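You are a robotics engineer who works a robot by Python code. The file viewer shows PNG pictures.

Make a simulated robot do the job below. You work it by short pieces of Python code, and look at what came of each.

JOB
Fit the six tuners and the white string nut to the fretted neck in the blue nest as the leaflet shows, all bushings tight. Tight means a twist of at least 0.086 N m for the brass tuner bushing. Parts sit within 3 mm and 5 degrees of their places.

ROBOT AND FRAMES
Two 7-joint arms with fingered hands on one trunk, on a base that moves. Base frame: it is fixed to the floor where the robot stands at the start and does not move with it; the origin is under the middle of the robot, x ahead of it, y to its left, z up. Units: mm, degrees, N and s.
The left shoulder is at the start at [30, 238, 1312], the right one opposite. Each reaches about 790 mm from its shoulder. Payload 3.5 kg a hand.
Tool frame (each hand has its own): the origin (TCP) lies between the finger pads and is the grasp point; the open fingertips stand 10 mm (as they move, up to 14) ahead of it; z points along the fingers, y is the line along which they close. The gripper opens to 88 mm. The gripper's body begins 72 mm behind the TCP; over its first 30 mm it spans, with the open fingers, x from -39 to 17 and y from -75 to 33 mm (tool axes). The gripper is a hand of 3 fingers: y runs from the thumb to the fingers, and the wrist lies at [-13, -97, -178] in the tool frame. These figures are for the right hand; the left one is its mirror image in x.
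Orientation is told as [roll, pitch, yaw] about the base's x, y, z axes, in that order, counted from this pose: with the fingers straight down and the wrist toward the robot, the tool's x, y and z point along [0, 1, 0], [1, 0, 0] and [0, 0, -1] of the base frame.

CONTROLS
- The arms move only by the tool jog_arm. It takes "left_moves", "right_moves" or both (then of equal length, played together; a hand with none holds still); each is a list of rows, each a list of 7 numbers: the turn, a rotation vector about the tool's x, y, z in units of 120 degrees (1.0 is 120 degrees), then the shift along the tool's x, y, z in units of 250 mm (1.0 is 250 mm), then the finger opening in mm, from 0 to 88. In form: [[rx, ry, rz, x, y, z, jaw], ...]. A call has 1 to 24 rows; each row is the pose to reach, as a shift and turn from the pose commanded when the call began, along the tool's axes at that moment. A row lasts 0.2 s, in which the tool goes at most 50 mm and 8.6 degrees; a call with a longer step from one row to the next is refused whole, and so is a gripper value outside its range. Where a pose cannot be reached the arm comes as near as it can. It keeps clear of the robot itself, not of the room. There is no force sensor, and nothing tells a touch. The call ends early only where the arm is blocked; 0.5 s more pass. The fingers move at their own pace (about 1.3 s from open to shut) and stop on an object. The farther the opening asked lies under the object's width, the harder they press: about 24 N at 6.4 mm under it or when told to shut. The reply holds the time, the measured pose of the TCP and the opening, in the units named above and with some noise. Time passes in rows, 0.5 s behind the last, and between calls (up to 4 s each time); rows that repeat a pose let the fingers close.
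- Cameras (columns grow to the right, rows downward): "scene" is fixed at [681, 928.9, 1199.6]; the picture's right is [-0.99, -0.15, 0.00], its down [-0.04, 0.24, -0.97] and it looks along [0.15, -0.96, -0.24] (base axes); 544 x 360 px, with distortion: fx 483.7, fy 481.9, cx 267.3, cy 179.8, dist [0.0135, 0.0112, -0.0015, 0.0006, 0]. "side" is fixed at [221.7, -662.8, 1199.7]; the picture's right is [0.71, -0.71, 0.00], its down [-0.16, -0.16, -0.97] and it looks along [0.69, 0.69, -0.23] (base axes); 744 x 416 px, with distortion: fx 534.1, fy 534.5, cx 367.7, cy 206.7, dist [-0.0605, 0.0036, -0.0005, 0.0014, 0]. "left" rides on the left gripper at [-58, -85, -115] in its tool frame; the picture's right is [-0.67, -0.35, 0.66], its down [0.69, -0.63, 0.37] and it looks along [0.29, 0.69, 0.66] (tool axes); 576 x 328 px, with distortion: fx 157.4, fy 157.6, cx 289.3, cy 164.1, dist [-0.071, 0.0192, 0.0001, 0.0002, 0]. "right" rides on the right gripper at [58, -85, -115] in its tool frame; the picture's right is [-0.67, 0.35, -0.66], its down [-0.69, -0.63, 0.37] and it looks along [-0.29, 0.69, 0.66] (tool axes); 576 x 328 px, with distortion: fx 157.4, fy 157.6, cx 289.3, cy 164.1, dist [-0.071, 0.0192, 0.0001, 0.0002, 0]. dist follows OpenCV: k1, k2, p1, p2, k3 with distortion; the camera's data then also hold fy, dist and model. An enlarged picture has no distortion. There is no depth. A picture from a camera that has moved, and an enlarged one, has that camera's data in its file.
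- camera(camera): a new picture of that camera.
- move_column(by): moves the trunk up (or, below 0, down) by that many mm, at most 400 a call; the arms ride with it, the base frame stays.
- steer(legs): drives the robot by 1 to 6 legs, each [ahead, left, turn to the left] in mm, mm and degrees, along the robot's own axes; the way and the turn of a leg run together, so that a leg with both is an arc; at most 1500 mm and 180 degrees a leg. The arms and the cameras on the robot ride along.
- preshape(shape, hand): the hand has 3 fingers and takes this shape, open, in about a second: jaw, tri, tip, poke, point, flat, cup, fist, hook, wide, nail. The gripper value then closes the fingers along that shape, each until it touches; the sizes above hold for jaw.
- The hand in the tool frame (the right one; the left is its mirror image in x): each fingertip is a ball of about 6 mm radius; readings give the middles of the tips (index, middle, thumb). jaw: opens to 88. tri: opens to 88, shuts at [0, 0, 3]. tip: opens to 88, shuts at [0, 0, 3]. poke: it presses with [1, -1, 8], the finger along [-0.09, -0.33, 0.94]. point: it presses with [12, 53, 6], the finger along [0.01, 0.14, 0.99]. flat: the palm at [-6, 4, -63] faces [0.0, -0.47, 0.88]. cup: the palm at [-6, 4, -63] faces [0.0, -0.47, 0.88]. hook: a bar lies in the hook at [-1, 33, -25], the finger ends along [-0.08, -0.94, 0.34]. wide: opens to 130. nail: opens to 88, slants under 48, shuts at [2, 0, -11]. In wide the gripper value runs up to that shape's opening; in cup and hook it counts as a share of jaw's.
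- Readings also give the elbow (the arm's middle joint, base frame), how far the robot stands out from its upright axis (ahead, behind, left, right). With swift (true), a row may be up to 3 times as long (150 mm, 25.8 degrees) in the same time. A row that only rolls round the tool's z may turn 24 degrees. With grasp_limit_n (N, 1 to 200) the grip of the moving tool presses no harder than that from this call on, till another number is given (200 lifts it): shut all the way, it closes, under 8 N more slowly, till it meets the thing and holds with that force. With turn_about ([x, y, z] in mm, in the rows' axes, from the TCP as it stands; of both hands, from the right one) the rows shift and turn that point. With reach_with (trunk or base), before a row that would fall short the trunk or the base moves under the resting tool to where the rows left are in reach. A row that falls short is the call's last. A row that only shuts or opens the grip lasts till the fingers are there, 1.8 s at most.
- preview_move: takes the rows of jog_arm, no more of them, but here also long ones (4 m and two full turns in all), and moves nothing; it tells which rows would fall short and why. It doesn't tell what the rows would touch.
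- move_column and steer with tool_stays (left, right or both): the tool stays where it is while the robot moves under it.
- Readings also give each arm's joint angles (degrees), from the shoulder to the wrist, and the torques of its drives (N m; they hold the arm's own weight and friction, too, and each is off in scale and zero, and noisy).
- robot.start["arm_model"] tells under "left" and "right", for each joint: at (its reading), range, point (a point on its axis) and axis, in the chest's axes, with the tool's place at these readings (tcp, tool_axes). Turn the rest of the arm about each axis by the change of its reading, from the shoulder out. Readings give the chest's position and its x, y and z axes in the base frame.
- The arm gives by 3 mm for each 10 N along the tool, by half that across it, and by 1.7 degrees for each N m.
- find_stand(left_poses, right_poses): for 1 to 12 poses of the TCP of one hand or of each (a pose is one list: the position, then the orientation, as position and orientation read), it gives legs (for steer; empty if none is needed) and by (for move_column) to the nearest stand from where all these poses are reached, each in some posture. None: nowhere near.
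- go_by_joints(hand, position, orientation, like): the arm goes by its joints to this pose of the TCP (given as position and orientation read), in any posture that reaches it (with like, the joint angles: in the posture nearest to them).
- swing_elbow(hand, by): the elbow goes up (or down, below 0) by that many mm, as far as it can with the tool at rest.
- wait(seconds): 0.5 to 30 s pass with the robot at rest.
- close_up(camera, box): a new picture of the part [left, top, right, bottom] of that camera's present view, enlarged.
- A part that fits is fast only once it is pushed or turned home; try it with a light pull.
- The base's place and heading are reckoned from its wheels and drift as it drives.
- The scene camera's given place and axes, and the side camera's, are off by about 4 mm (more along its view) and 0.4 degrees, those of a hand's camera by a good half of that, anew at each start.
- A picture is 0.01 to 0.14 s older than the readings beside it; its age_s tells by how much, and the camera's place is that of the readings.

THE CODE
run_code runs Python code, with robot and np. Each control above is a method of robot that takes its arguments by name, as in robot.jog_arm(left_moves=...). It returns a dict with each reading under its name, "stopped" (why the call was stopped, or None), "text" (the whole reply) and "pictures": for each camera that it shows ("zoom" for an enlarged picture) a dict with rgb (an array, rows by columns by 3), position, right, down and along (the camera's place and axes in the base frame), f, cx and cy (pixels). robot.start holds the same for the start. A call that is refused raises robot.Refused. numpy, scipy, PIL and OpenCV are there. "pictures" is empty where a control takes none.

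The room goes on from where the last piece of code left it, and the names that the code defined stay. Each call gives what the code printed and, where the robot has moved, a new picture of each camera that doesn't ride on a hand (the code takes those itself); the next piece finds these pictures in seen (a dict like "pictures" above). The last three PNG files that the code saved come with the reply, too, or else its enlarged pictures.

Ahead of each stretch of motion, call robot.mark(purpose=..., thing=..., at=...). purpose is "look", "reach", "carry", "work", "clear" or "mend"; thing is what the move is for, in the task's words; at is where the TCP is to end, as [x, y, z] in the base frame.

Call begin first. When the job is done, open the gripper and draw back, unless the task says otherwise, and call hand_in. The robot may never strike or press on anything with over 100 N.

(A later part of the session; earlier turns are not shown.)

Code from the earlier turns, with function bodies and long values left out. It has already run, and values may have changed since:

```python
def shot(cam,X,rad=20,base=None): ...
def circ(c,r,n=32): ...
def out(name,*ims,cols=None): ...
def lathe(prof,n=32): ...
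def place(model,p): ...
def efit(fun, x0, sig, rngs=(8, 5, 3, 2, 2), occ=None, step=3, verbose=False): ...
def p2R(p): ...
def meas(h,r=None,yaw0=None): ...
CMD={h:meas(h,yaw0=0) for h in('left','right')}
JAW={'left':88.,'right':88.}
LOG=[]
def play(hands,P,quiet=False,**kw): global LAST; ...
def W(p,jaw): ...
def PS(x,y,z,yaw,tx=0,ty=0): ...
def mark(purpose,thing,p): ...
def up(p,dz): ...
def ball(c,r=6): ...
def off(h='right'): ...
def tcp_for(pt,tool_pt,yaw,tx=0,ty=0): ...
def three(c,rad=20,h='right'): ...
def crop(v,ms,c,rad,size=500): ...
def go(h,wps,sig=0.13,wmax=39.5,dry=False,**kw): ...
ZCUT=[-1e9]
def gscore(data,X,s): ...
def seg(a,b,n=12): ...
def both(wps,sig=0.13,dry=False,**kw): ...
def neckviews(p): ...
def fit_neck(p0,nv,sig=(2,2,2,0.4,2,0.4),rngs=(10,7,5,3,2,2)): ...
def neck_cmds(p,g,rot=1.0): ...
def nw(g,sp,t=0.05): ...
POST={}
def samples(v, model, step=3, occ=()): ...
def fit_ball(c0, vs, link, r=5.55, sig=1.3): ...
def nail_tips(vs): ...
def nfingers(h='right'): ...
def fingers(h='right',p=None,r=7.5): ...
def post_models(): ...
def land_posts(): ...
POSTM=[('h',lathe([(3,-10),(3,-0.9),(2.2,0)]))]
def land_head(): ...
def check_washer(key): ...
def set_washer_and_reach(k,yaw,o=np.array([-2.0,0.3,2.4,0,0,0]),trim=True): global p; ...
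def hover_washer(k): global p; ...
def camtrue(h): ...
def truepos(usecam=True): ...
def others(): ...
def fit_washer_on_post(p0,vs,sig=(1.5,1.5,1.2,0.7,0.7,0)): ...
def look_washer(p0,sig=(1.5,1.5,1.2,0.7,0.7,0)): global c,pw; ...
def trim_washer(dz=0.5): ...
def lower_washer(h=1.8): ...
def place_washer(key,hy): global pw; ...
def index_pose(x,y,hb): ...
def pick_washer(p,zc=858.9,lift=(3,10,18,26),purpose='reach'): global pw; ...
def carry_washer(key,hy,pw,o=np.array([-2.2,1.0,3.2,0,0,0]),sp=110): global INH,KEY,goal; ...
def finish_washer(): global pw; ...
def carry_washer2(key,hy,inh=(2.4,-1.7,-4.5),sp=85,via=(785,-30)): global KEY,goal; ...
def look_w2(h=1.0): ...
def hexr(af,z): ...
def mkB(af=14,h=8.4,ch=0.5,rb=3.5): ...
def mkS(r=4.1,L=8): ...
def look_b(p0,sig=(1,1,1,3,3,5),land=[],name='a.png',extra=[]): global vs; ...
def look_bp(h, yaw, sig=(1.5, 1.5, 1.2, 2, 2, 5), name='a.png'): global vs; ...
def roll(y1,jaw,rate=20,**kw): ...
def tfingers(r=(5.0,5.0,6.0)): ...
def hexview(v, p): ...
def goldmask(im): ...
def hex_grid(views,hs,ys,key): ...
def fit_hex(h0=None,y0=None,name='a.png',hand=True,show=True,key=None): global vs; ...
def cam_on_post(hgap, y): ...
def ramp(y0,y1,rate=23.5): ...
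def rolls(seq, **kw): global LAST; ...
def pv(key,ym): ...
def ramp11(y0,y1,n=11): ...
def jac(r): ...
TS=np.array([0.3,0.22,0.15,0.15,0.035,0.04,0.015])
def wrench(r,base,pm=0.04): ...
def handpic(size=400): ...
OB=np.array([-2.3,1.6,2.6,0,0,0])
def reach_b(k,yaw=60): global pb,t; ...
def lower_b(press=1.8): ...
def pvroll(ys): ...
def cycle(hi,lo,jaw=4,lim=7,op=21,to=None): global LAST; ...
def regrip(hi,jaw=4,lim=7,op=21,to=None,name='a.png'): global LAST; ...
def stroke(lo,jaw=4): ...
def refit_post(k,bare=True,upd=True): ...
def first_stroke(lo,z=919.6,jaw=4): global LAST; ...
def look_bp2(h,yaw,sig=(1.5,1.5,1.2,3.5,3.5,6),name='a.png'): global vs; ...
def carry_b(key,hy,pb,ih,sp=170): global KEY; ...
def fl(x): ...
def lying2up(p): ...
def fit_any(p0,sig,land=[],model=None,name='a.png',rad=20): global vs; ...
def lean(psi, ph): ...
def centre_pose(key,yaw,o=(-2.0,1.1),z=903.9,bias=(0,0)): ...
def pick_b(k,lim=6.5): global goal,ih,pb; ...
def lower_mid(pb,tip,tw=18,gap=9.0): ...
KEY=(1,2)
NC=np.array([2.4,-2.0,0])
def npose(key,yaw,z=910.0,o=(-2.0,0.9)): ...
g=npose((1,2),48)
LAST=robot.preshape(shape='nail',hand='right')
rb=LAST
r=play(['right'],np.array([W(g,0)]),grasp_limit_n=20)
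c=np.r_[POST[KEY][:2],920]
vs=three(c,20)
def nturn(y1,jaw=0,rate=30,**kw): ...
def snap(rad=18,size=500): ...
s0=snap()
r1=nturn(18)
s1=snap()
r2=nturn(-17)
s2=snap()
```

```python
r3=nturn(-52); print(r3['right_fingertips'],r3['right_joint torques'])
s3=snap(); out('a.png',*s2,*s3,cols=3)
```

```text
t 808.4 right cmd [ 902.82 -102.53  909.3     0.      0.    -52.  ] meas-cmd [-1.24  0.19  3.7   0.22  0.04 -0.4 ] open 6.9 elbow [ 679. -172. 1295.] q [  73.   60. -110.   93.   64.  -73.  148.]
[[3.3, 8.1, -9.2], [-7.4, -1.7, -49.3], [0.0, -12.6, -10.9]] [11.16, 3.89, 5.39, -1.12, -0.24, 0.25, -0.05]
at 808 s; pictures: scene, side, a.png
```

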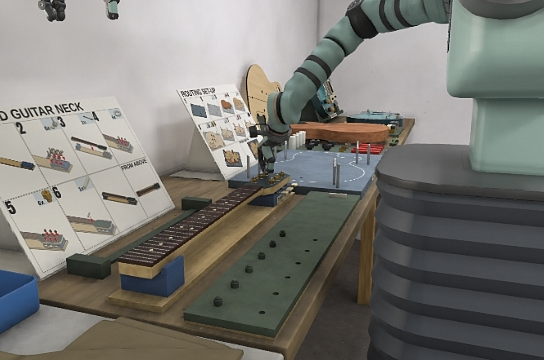

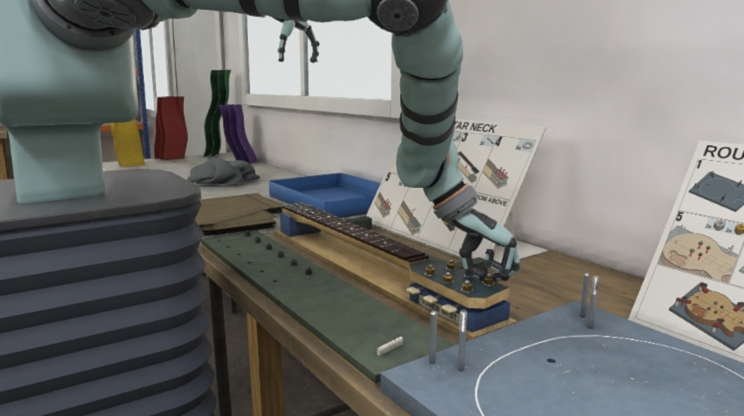

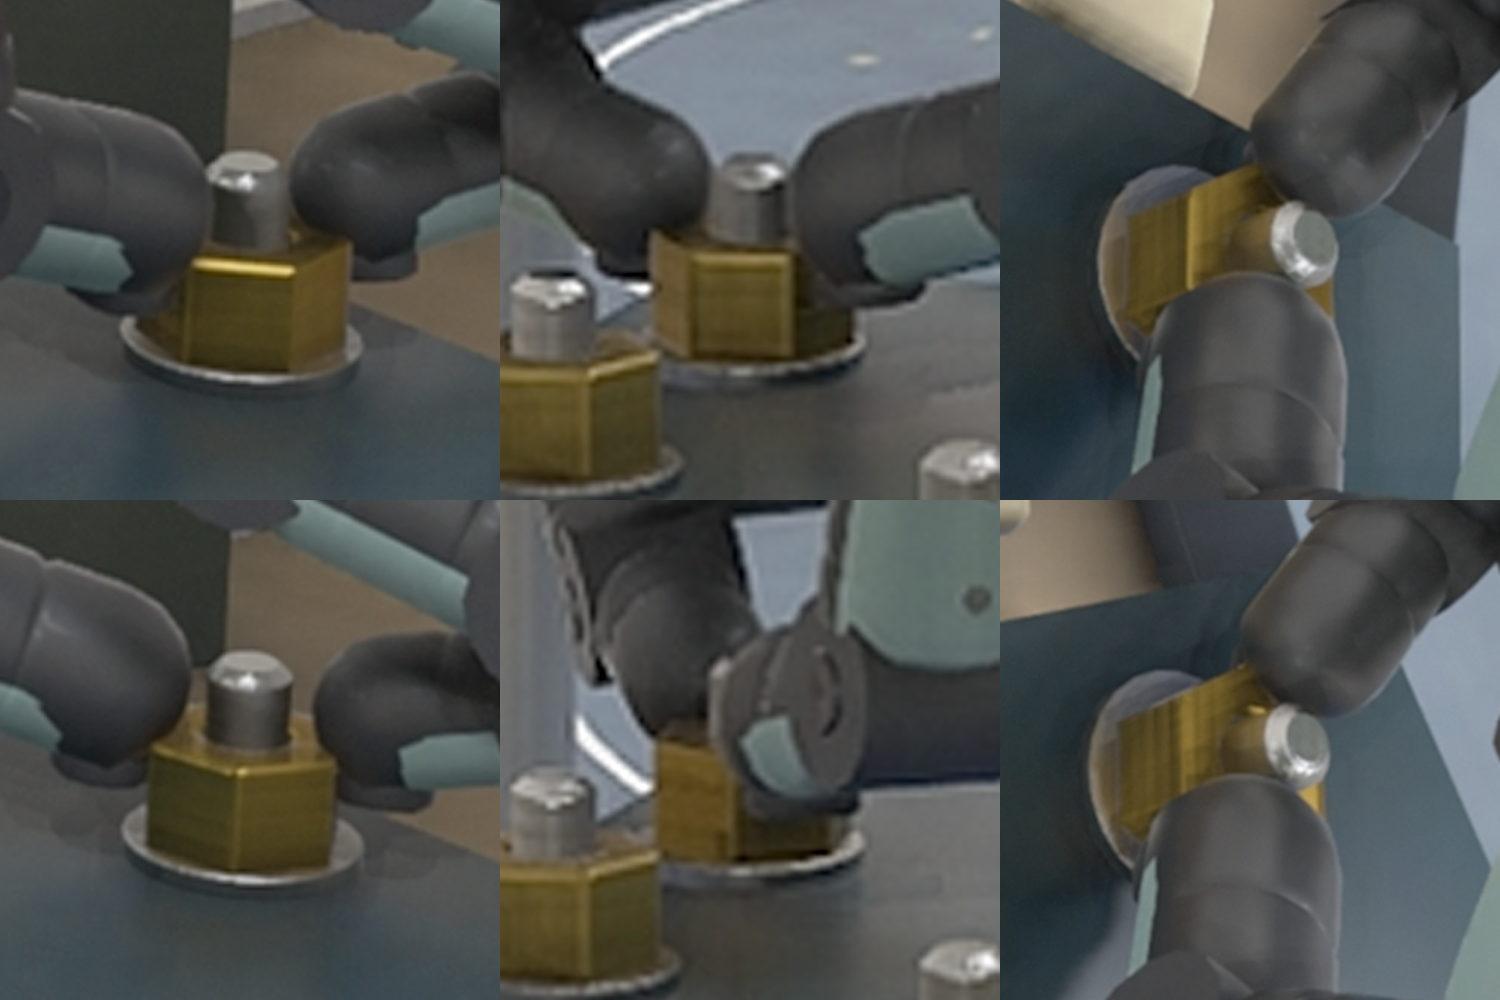

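```python
def big(k,size=600):
    c=np.r_[POST[k][:2],919]; return crop(shot('side',c,14),[],c,11,size)
b3=big(KEY)
r4=nturn(-74); print(r4['right_fingertips'],r4['right_joint torques'])
s4=snap(); out('a.png',*s3,*s4,cols=3); out('b.png',b3,big(KEY),big((0,2)))
```

```text
t 809.6 right cmd [ 901.72 -102.06  909.3     0.      0.    -74.  ] meas-cmd [-0.97 -0.75  4.    0.03 -0.1  -0.3 ] open 6.2 elbow [ 697. -145. 1291.] q [  74.   54. -109.   86.   82.  -85.  164.]
[[3.3, 8.1, -9.2], [-7.4, -1.7, -49.3], [0.0, -12.6, -10.9]] [12.65, 4.26, 4.9, -1.52, -0.2, 0.16, -0.05]
at 810 s; pictures: scene, side, a.png, b.png
```

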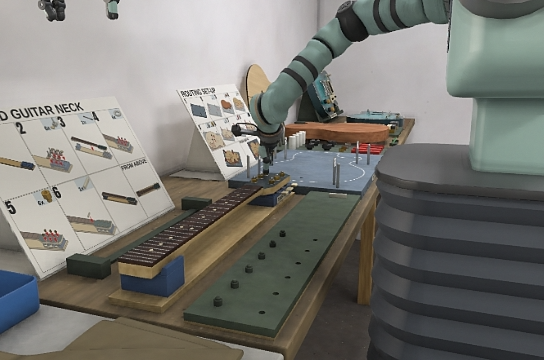

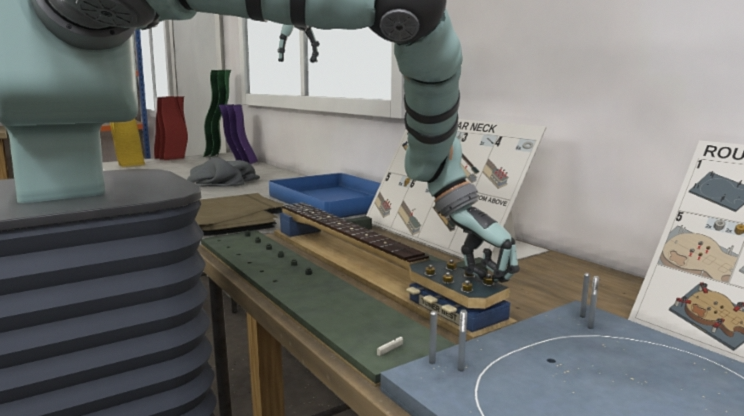

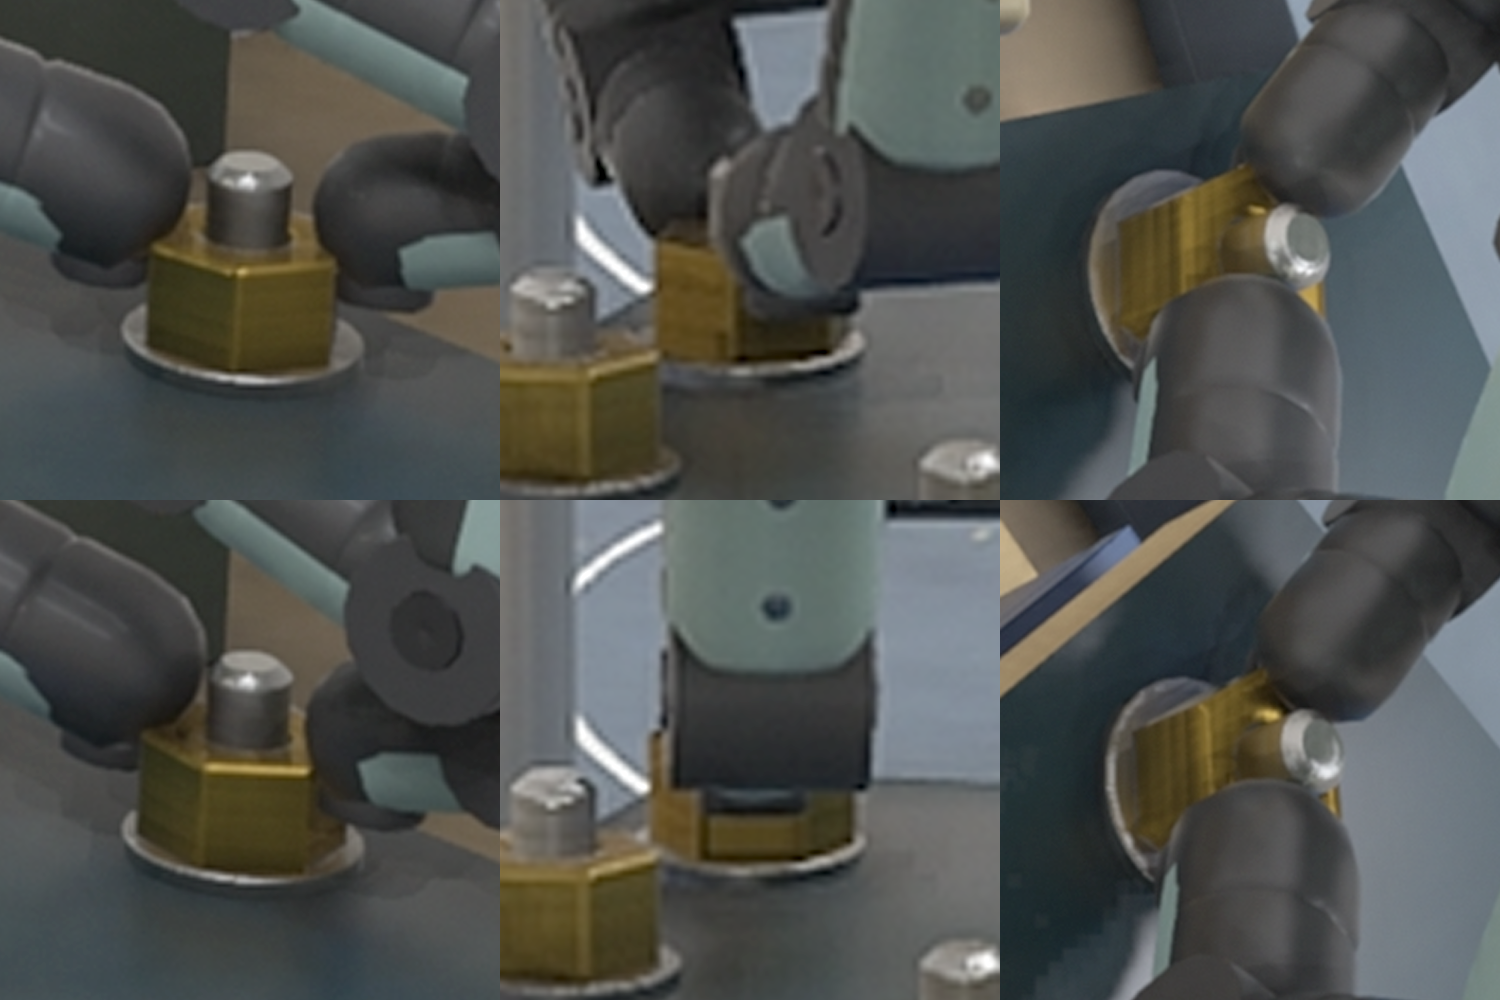

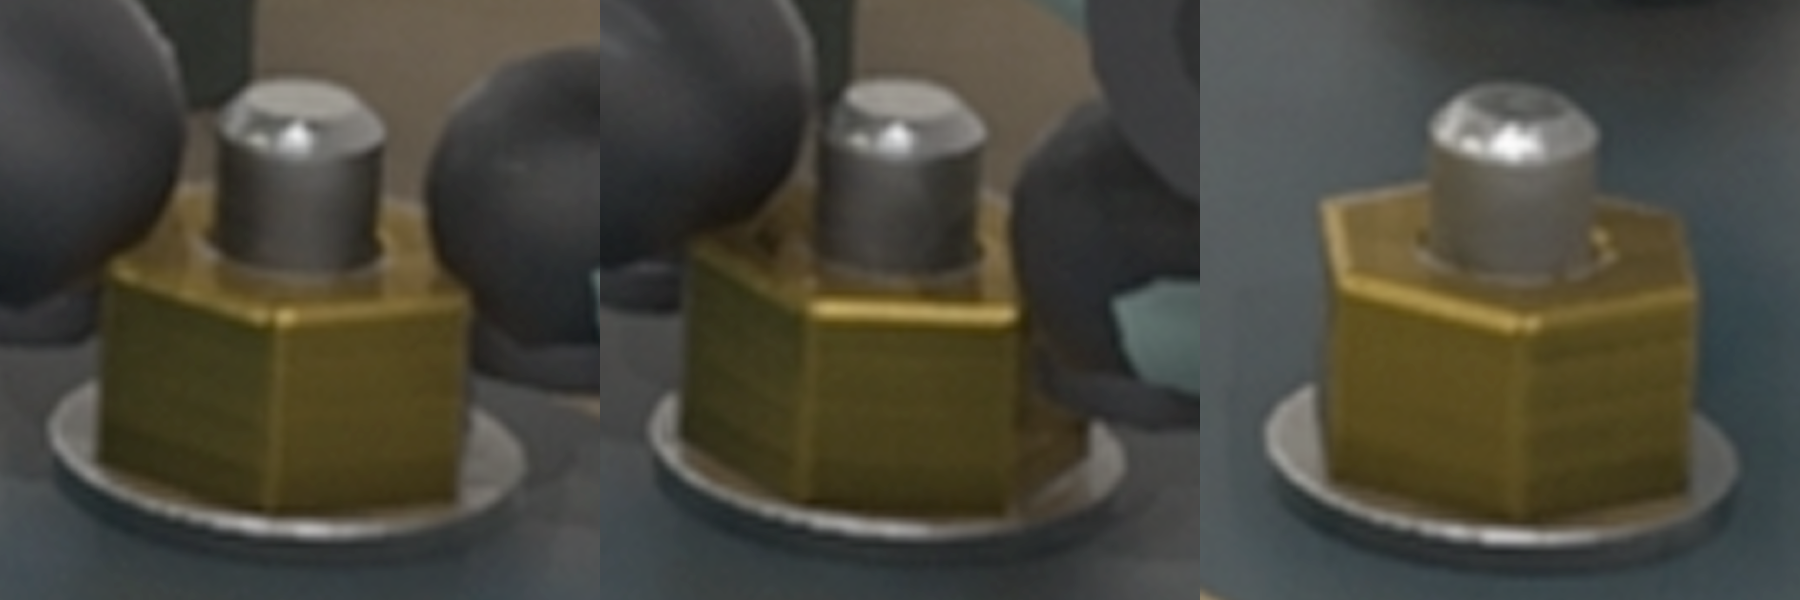

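```python
def nwind(y1,op=13,rate=19,close=None,lim=20,dry=False):
    global LAST
    c0=CMD['right'].copy(); piv=c0[:3]+p2R(c0)@NC; y0=c0[5]
    rows=[[0,0,0,0,0,0,op]] if JAW['right']<op-3 else []
    rows+=[[0,0,float(-(y-y0)/120),0,0,0,op] for y in ramp(y0,y1,rate)]
    if close is not None: rows+=[rows[-1][:6]+[close]]
    if dry: return robot.preview_move(right_moves=rows,turn_about=list(map(float,NC)))['text'][:300]
    r=robot.jog_arm(right_moves=rows,turn_about=list(map(float,NC)),grasp_limit_n=lim); LAST=r
    CMD['right']=tcp_for(piv,NC,y1); JAW['right']=op if close is None else close; LOG.append(('right',CMD['right'].copy(),meas('right'),r))
    print('t',r['time'],CMD['right'],'off',off(),'open',r['right_opening'],r['right_fingertips'],r['right_joint torques'])
    if r['stopped'] or np.linalg.norm(off()[:3])>8 or abs(off()[5])>3: print(r['text']); raise RuntimeError('stopped')
    return r
r5=play(['right'],np.array([W(CMD['right'],13)])); print(r5['right_fingertips'],r5['right_joint torques'])
print(wrench(r4,[r5]))
print(fit_hex())
try: print(nwind(53,dry=True))
except Exception as e: print('ERR',e)
```

```text
t 810.9 right cmd [ 901.72 -102.06  909.3     0.      0.    -74.  ] meas-cmd [-1.41  0.49  2.2   0.03 -0.1  -0.2 ] open 13.2 elbow [ 695. -147. 1285.] q [  74.   54. -109.   86.   82.  -85.  164.]
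[[2.3, 12.4, -10.3], [-6.4, -2.9, -44.4], [1.4, -14.2, -11.0]] [12.99, 6.47, 4.61, -1.78, -0.23, -0.52, -0.08]
(array([ 2.64,  1.99, -4.5 , -0.01,  0.01,  0.01]), array([0.34, 0.25, 0.53, 0.04, 0.04, 0.03]), array([ 0.99, -1.79, -0.61, -1.28,  0.43, -0.4 , -0.07]))
grid h -0.50 y 50 | gap -0.53 yaw mod 60 48.3 inl 0.40 xy [-0.11  0.05] cam [ 0.09 -0.13 -0.07] [(47, 0.36), (53, 0.35)]
(np.float64(-0.5282368668911204), np.float64(48.25634986937198))
every row is in reach
right fingertips at the last pose, as now bent (base frame): [[879.0, -259.0, 922.0], [874.0, -275.0, 957.0], [860.0, -277.0, 922.0]]
at 811 s; pictures: scene, side, a.png
```

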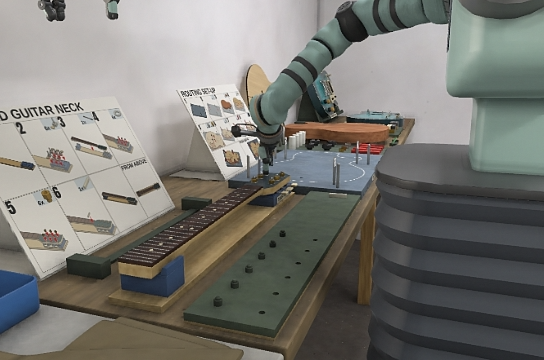

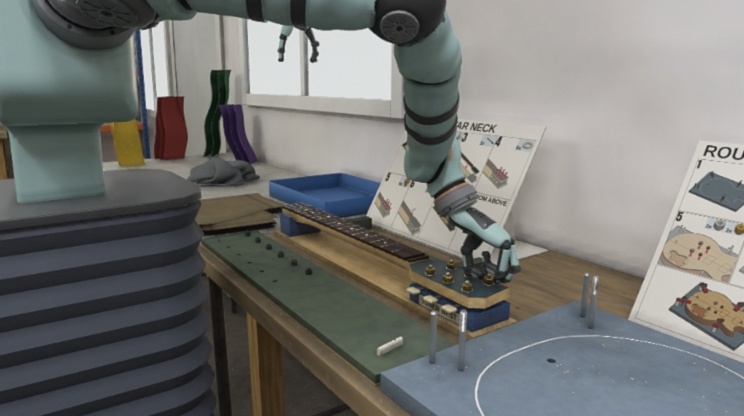

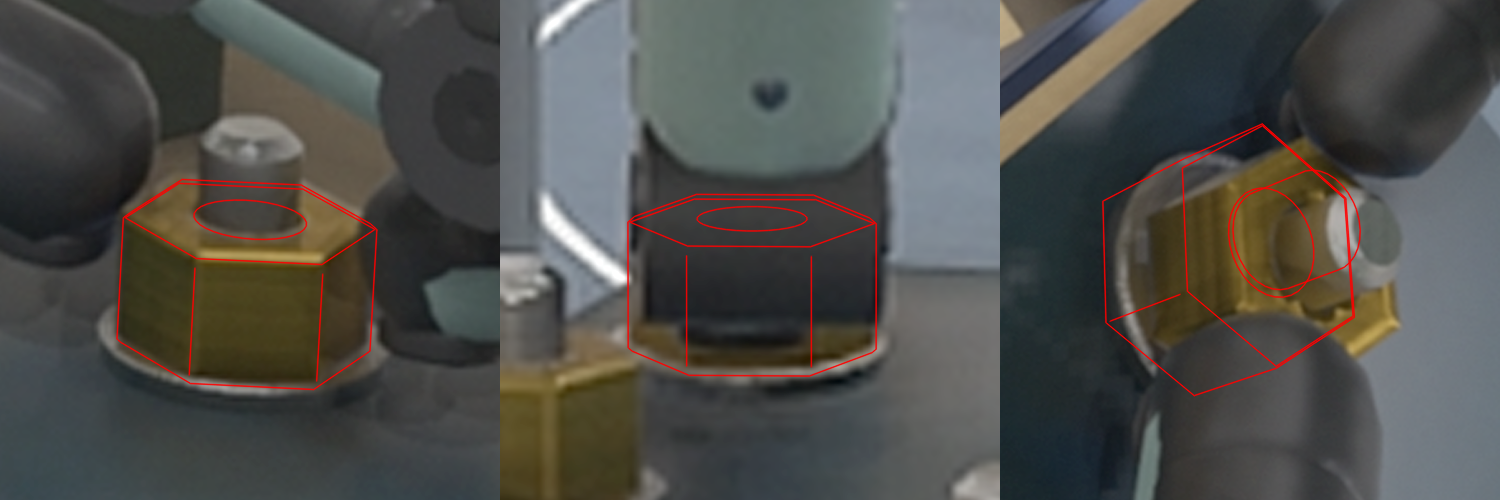

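```python
rb=nwind(50,close=0); print(rb['right_fingertips'])
s0=snap()
r1=nturn(5); print(r1['right_fingertips'],r1['right_joint torques'])
s1=snap(); out('a.png',*s0,*s1,cols=3)
```

```text
t 814.0 [906.6  -99.49 909.3    0.     0.    50.  ] off [-2.14  0.15  2.6   0.15 -0.13 -0.1 ] open 7.4 [[3.8, 8.1, -10.2], [-7.1, -2.9, -41.4], [1.7, -13.4, -11.3]] [10.89, 5.64, 3.5, -2.68, 0.01, 0.0, -0.04]
[[3.8, 8.1, -10.2], [-7.1, -2.9, -41.4], [1.7, -13.4, -11.3]]
t 816.1 right cmd [ 905.68 -101.69  909.3     0.      0.      5.  ] meas-cmd [-0.94  0.37  4.1  -0.12  0.19 -0.1 ] open 5.7 elbow [ 641. -205. 1313.] q [  73.   70. -117.   92.   26.  -22.  102.]
[[3.8, 8.1, -10.2], [-7.4, -1.7, -48.0], [0.3, -12.5, -11.2]] [9.02, 5.46, 3.57, -1.5, 0.06, -0.02, 0.07]
at 816 s; pictures: scene, side, a.png
```

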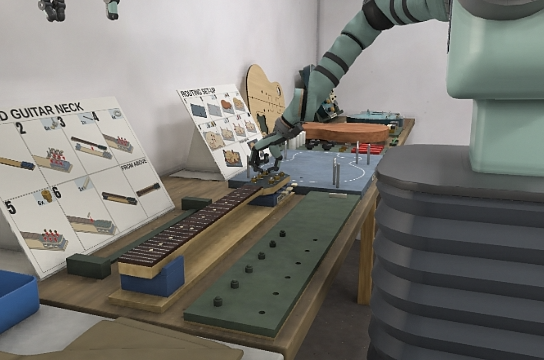

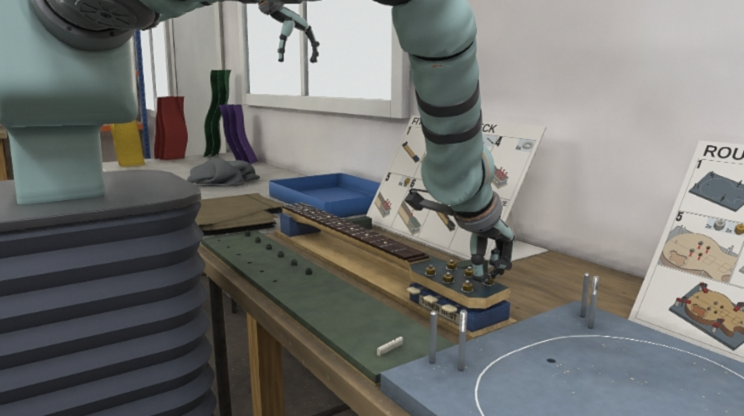

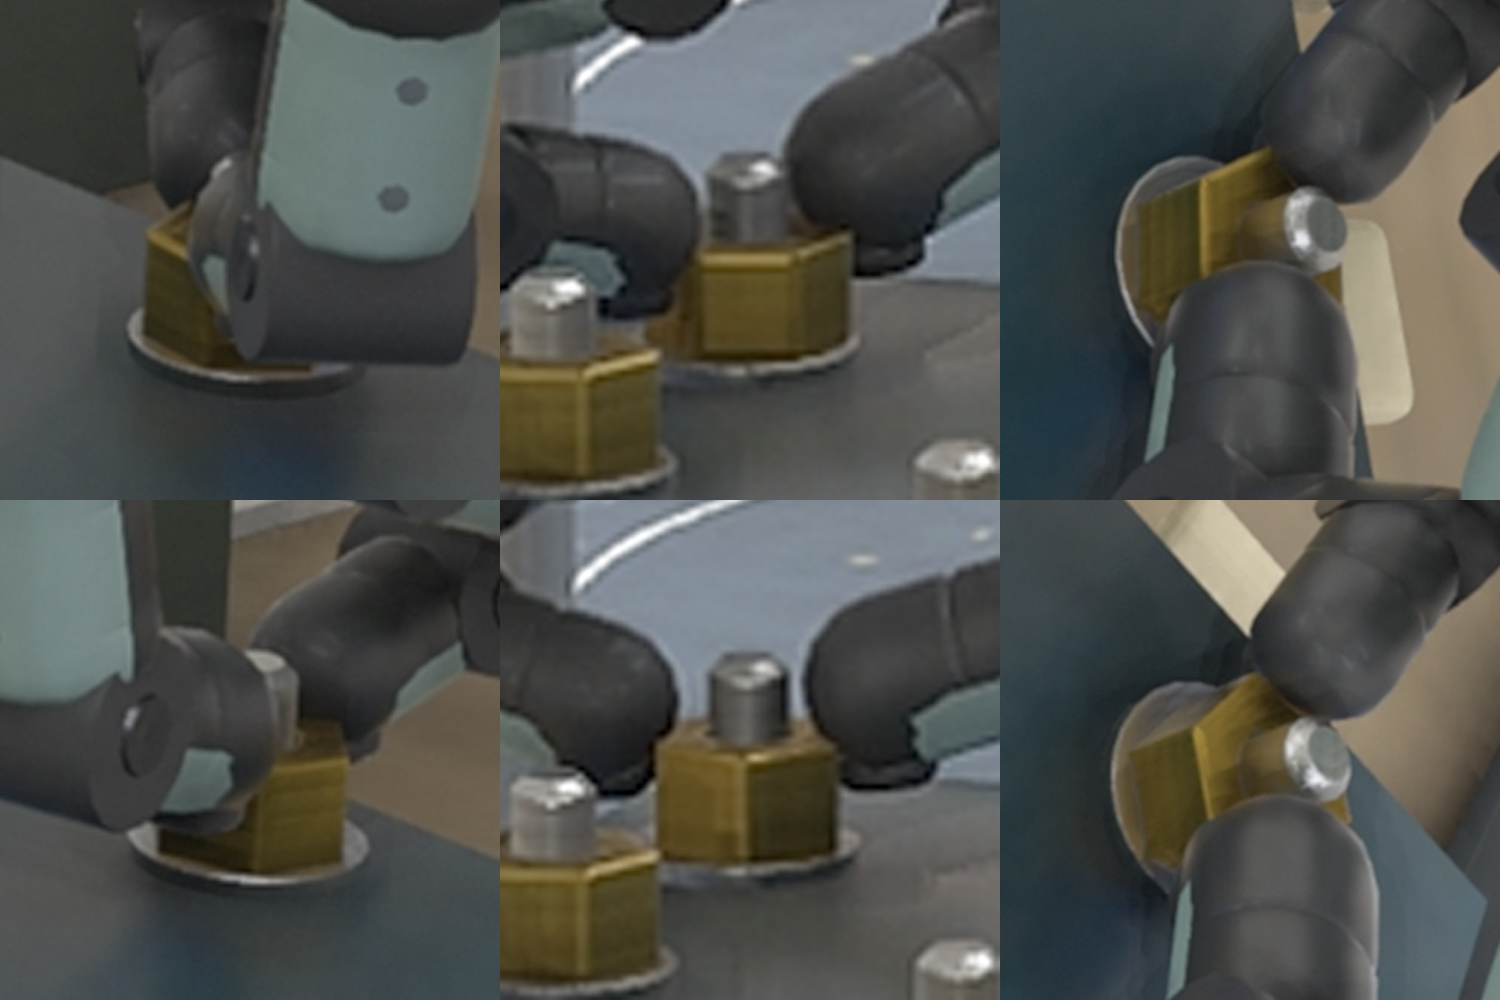

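```python
r2=nturn(-7,rate=22); print(r2['right_fingertips'],r2['right_joint torques'])
s2=snap(); out('a.png',*s1,*s2,cols=3)
```

```text
t 817.1 right cmd [ 905.17 -102.1   909.3     0.      0.     -7.  ] meas-cmd [-0.88  0.49  4.2  -0.02 -0.2   0.1 ] open 5.7 elbow [ 643. -206. 1311.] q [  72.   69. -113.   95.   32.  -35.  111.]
[[3.8, 8.4, -9.0], [-6.1, -2.3, -49.3], [-1.4, -13.6, -10.9]] [8.84, 5.41, 3.17, -1.94, 0.16, -0.19, 0.09]
at 817 s; pictures: scene, side, a.png
```

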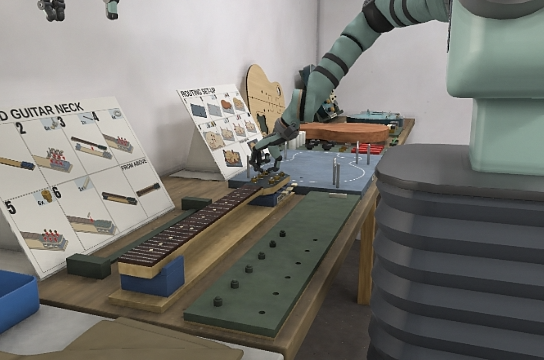

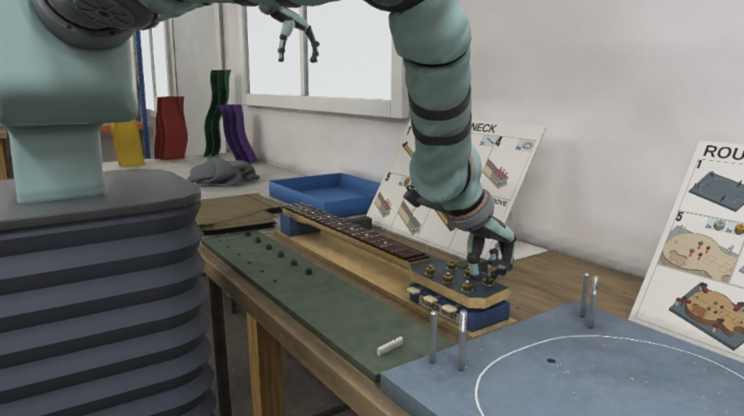

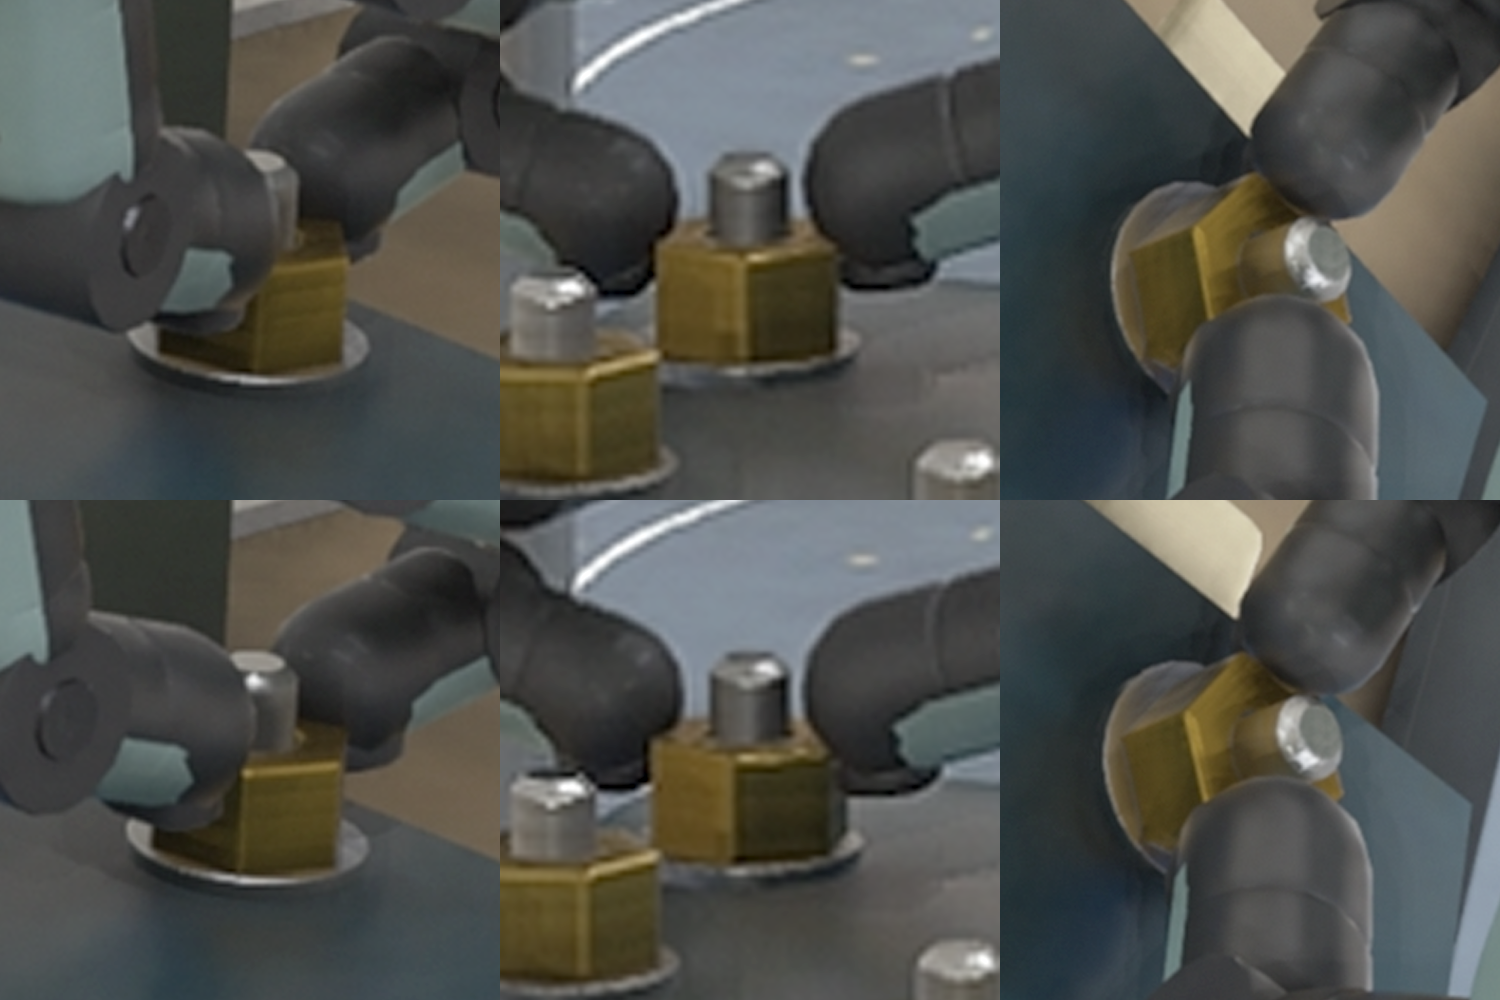

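```python
r3=nturn(-17,rate=22); print(r3['right_fingertips'],r3['right_joint torques'])
s3=snap(); 
r5=play(['right'],np.array([W(CMD['right'],13)])); print(r5['right_fingertips'],r5['right_joint torques'])
print(wrench(r3,[r5])); print(TS)
s4=snap(); out('b.png',*s2,*s3,*s4,cols=3)
print(fit_hex())
```

```text
t 818.1 right cmd [ 904.69 -102.36  909.3     0.      0.    -17.  ] meas-cmd [-1.79  0.07  3.4  -0.15 -0.16 -0.  ] open 5.6 elbow [ 651. -199. 1310.] q [  72.   67. -113.   96.   38.  -45.  120.]
[[3.8, 8.4, -9.0], [-6.1, -2.3, -49.3], [-1.4, -13.6, -10.9]] [8.81, 5.82, 3.2, -1.24, 0.28, 0.07, 0.05]
t 819.4 right cmd [ 904.69 -102.36  909.3     0.      0.    -17.  ] meas-cmd [-2.16  1.93  2.   -0.03 -0.1  -0.2 ] open 15.3 elbow [ 648. -199. 1307.] q [  72.   67. -113.   96.   38.  -45.  121.]
[[2.4, 12.7, -10.2], [-7.8, -4.4, -42.4], [1.1, -14.0, -11.5]] [11.19, 6.34, 4.69, -2.12, -0.32, -0.25, -0.04]
(array([-2.78,  0.63, -2.8 ,  0.02,  0.01, -0.18]), array([0.56, 0.22, 0.74, 0.04, 0.04, 0.03]), array([ 0.2 ,  0.55,  0.26, -0.95,  0.54,  0.8 , -0.31]))
[0.3  0.22 0.15 0.15 0.04 0.04 0.01]
grid h -0.50 y 0 | gap -0.63 yaw mod 60 4.8 inl 0.44 xy [ 0.05 -0.01] cam [-0.36 -0.23 -0.14] [(1, 0.44), (60, 0.43)]
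(np.float64(-0.6259359410660181), np.float64(4.791216939084466))
at 819 s; pictures: scene, side, b.png, a.png
```

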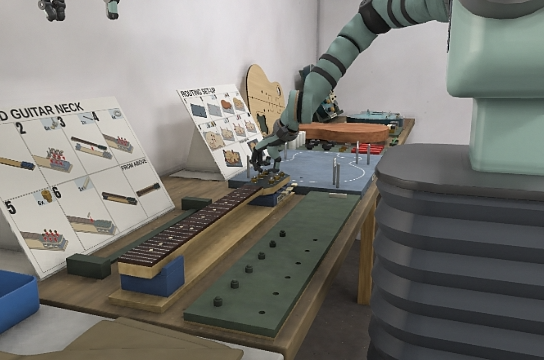

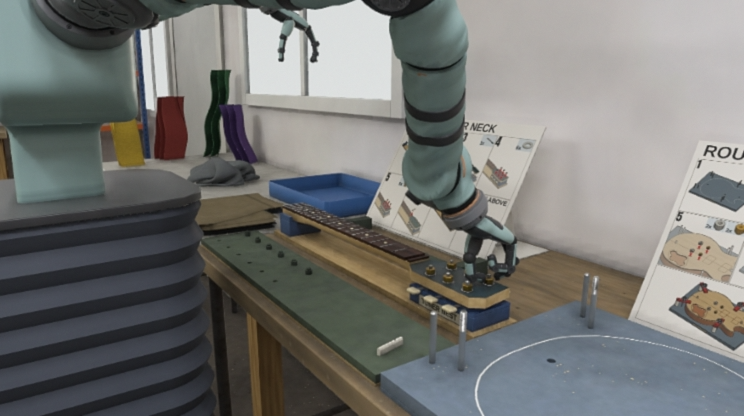

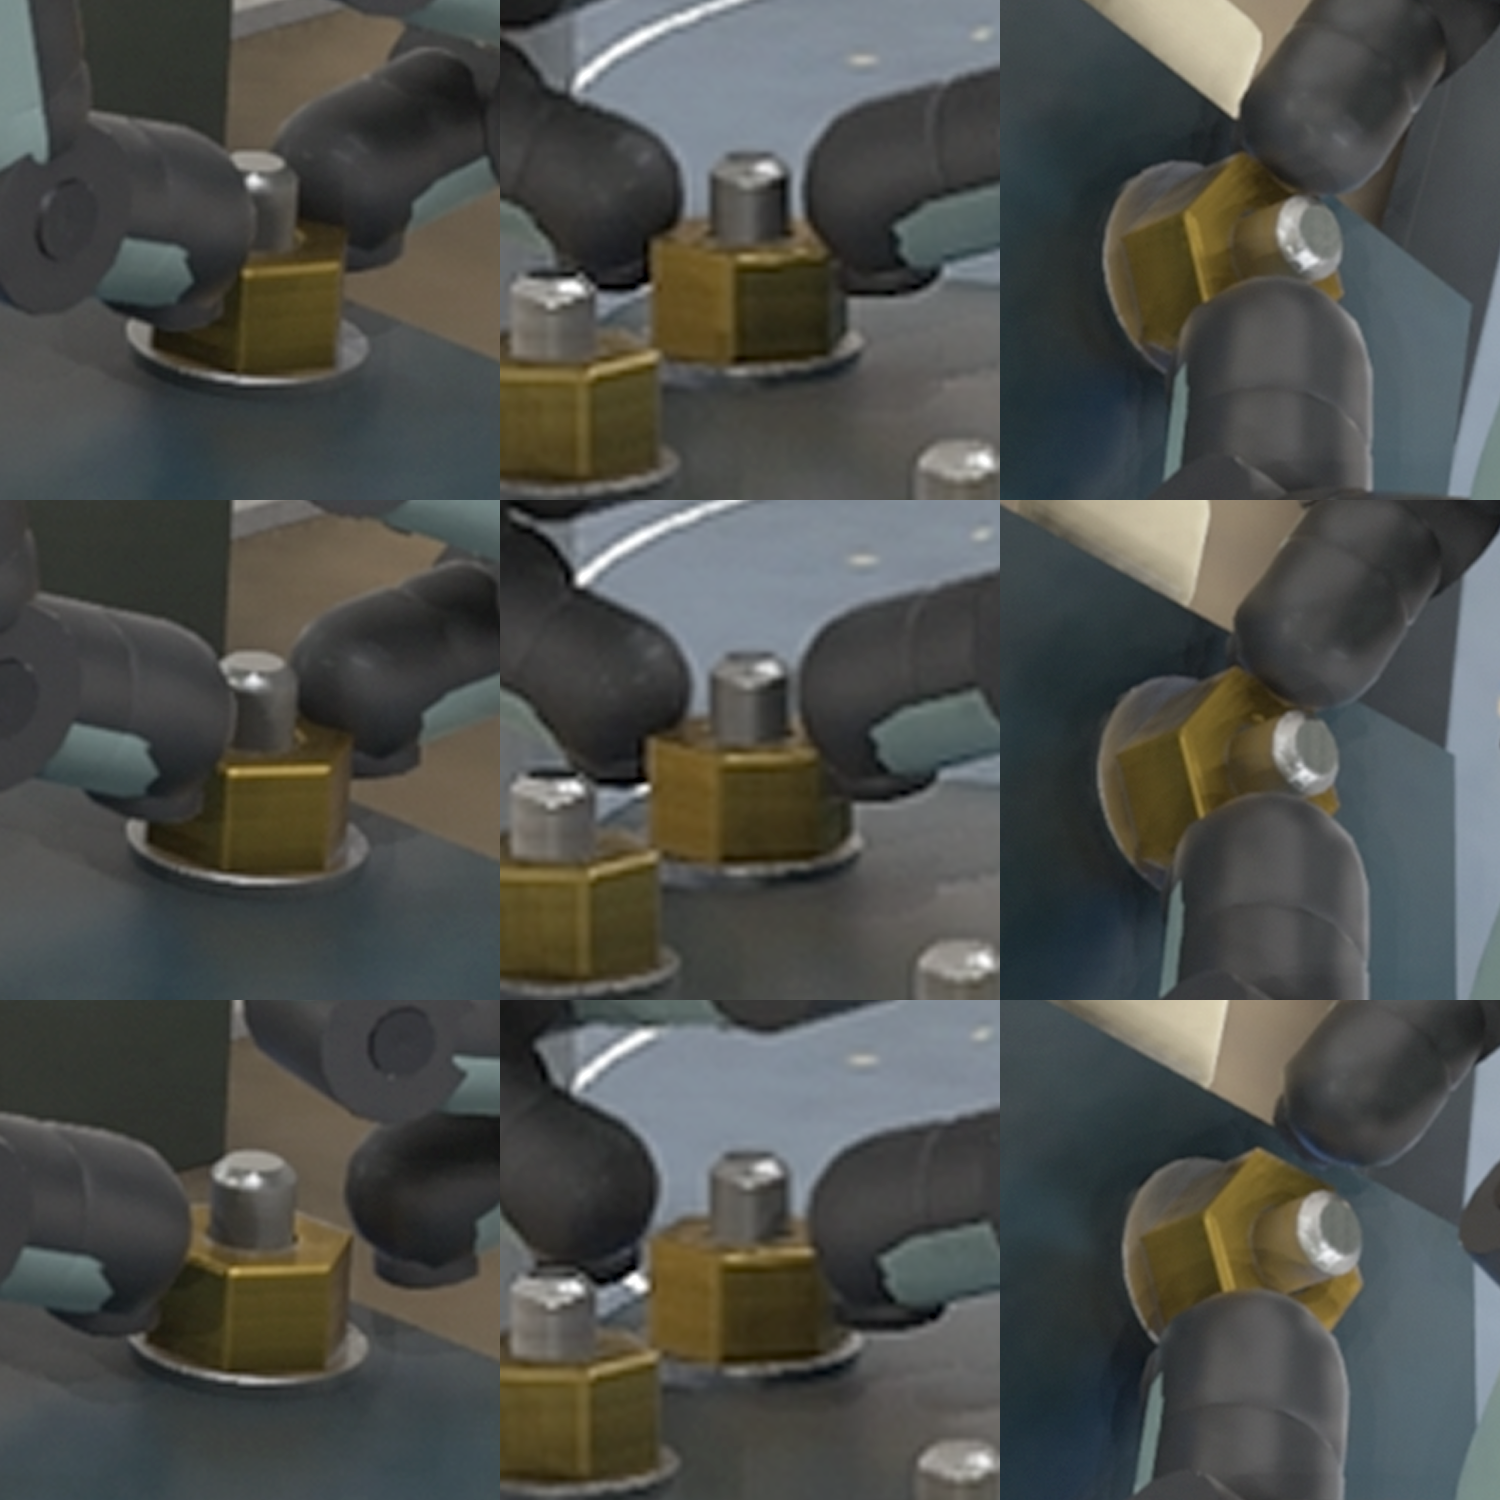

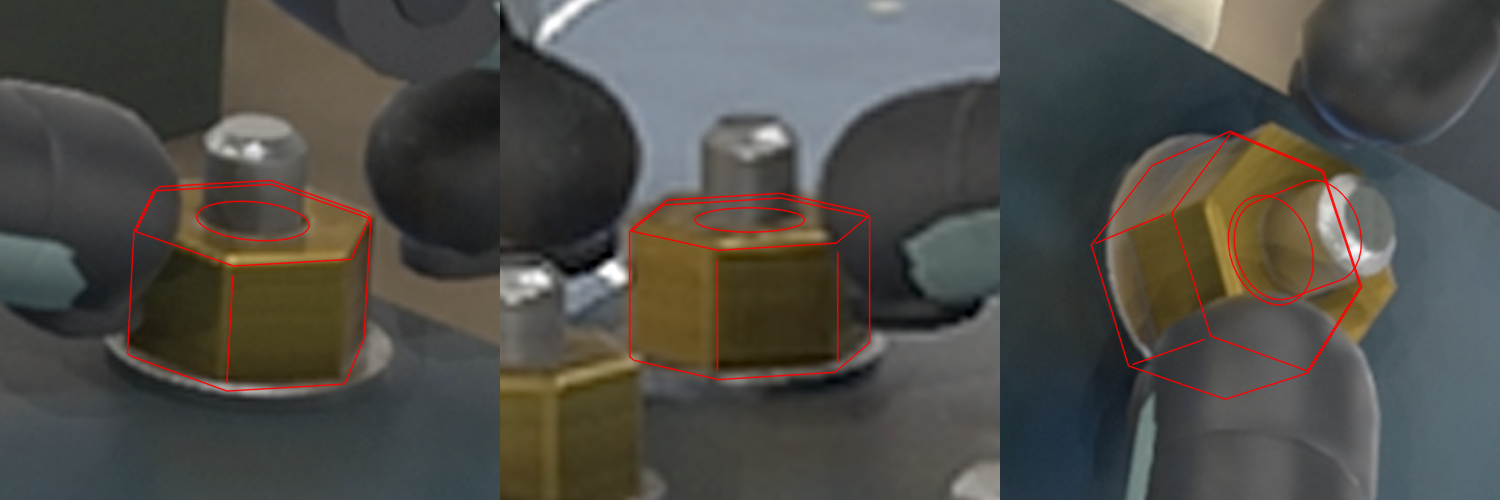

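```python
TIGHT={(1,2):(4.8,0.18)}
c=np.array([885,-94,925.]); vv=[shot('side',c,36),shot('scene',c,36)]
m=meas('right'); R=p2R(m); tp=truepos(False)+R@np.array(LAST['right_fingertips'][2])
kn=tp+R@np.array([0,-17.5,-3.5])
mod=[('l',circ(kn+R@np.array([s,0,0]),1)[:1]) for s in ()]
th=np.linspace(0,2*np.pi,40)
mod=[('l',np.array([kn+R@np.array([s,6.8*np.cos(a),6.8*np.sin(a)]) for a in th])) for s in (-7,7)]+[ball(tp,5.8)]
out('a.png',*[crop(v,[mod],c,32,800) for v in vv]); print(tp,kn)
```

```text
[889.57 -94.77 923.64] [872.85 -89.6  927.11]
at 819 s; pictures: a.png
```

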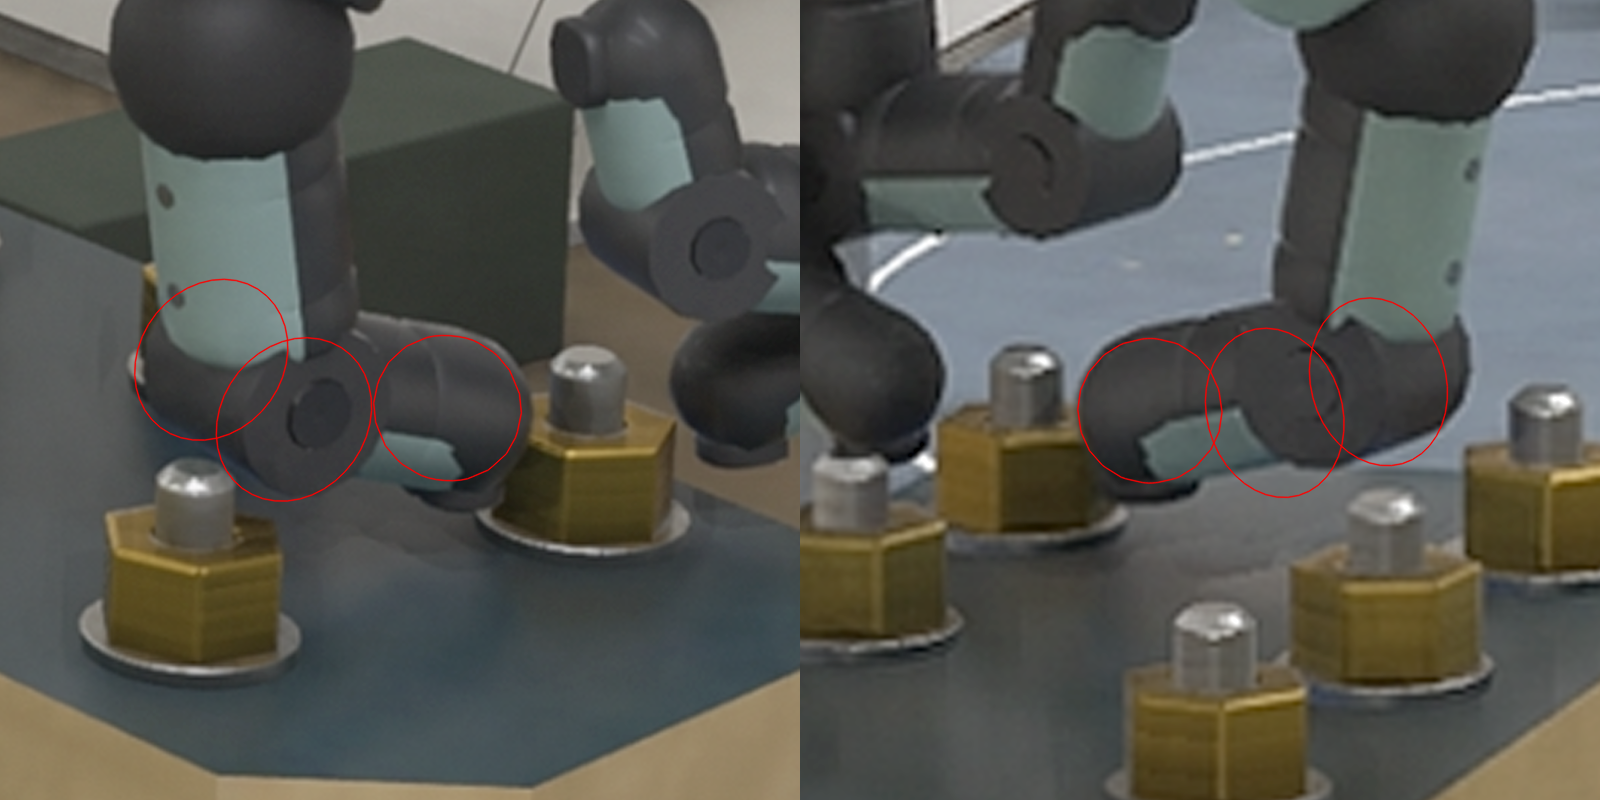

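```python
def hexyaw(key=None,y0=None):
    # hex yaw from the two fixed cameras, with the nail fingers left out
    key=key or KEY; c=np.r_[POST[key][:2],919]; vv=[shot('side',c,18),shot('scene',c,18)]
    near=np.linalg.norm(CMD['right'][:2]-c[:2])<70 and CMD['right'][2]<935
    fo=(nfingers() if near else [])+[q for k in POST if k!=key for q in place(POSTM,POST[k])]+place([('h',lathe([(3,-5.6),(3,-1.1),(1.9,0)]))],POST[key]); ZCUT[0]=913.8; res=[]
    for y in np.arange(0,60,10):
        p0=PS(*POST[key][:2],912.9,y); ms=[hexview(v,p0) for v in vv]
        f=lambda x,ms=ms:[(v,place(m,x[:6])) for v,m in zip(vv,ms)]
        x=efit(f,p0,[0.3,0.3,0.15,0.2,0.2,5],(4,3,2,2),occ=lambda v:fo); res.append((efit.inl,x,f(x)))
    res.sort(key=lambda a:-a[0]); ZCUT[0]=-1e9; n,x,ff=res[0]
    hexyaw.ims=[crop(v,[m],c,15,400) for v,m in ff]
    return round(float(x[5]%60),1),round(float(n),2),[(round(r[1][5]%60),round(float(r[0]),2)) for r in res[1:3]]
def nmove(key,yaw,z=909.3,op=12):
    global KEY
    c0=CMD['right'].copy(); g=npose(key,yaw,z,o=(-1.9,0.7)); dy=yaw-c0[5]
    a=up(c0,15); a[5]+=np.clip(0.12*dy,-12,12); b=up(g,15); b[5]-=np.clip(0.03*dy,-3,3)
    wp=[(a,13,45),(b,op,70),(up(g,7),op,35),(g,op,20)]
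    tx=go('right',wp,sig=0.1,dry=True)
    if not tx.startswith('every'): print(tx); raise RuntimeError('reach')
    KEY=key; mark('reach','brass tuner bushing',g+OB)
    r0=go('right',wp,sig=0.1); print(r0['right_joint torques'])
    mark('work','brass tuner bushing',g+OB)
    r=play(['right'],np.array([W(g,0)]),grasp_limit_n=20); print(r['right_fingertips'],r['right_joint torques'])
    return r
def ncheck(r,prev=None):
    y=hexyaw(); lag=(y[0]-CMD['right'][5]+20)%60-20
    print('hex',y,'lag %.1f'%lag,'tips',r['right_fingertips'][::2],'tq',r['right_joint torques'])
    im=hexyaw.ims+[handpic(400)]; out('a.png',*((prev or [])+im),cols=3); return im
for k in [(1,1),(1,0),(0,0),(0,1),(0,2)]: print(k,hexyaw(k))
r=nmove((1,1),97); im=ncheck(r)
if 4<r['right_opening']<9.5:
    r=nturn(27,rate=38); im=ncheck(r,im)
```

```text
(1, 1) (41.6, 0.78, [(46, 0.76), (33, 0.72)])
(1, 0) (47.1, 0.71, [(45, 0.68), (32, 0.6)])
(0, 0) (24.2, 0.75, [(26, 0.73), (31, 0.59)])
(0, 1) (52.1, 0.74, [(54, 0.69), (32, 0.6)])
(0, 2) (21.5, 0.82, [(16, 0.69), (24, 0.69)])
t 823.7 right cmd [905.97 -56.73 909.3    0.     0.    97.  ] meas-cmd [-1.66 -0.46  4.7   0.22 -0.17 -0.1 ] open 13.8 elbow [ 706. -130. 1275.] q [  75.   49. -124.   49.  -24.   71.   36.]
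[11.56, 4.92, 2.4, -2.73, 0.07, -0.32, -0.04]
t 825.0 right cmd [905.97 -56.73 909.3    0.     0.    97.  ] meas-cmd [-0.4   0.4   5.6   0.22 -0.17 -0.  ] open 6.1 elbow [ 705. -130. 1276.] q [  75.   49. -124.   49.  -24.   71.   36.]
[[3.2, 7.6, -10.3], [-6.6, -2.7, -43.3], [2.2, -10.4, -13.2]] [11.14, 5.55, 1.94, -3.48, -0.16, -0.17, -0.08]
hex (35.2, 0.77, [(37, 0.76), (48, 0.58)]) lag -1.8 tips [[3.2, 7.6, -10.3], [2.2, -10.4, -13.2]] tq [11.14, 5.55, 1.94, -3.48, -0.16, -0.17, -0.08]
t 827.4 right cmd [906.7  -60.24 909.3    0.     0.    27.  ] meas-cmd [ 0.26 -0.61  5.1  -0.04 -0.13 -0.1 ] open 2.9 elbow [ 659. -190. 1317.] q [  76.   66. -121.   89.   15.   -5.   90.]
hex (29.4, 0.78, [(8, 0.55), (23, 0.48)]) lag 2.4 tips [[3.0, 6.8, -10.0], [0.0, -10.5, -13.4]] tq [8.13, 2.27, 3.47, -0.28, 0.08, 0.44, 0.09]
at 827 s; pictures: scene, side, a.png
```

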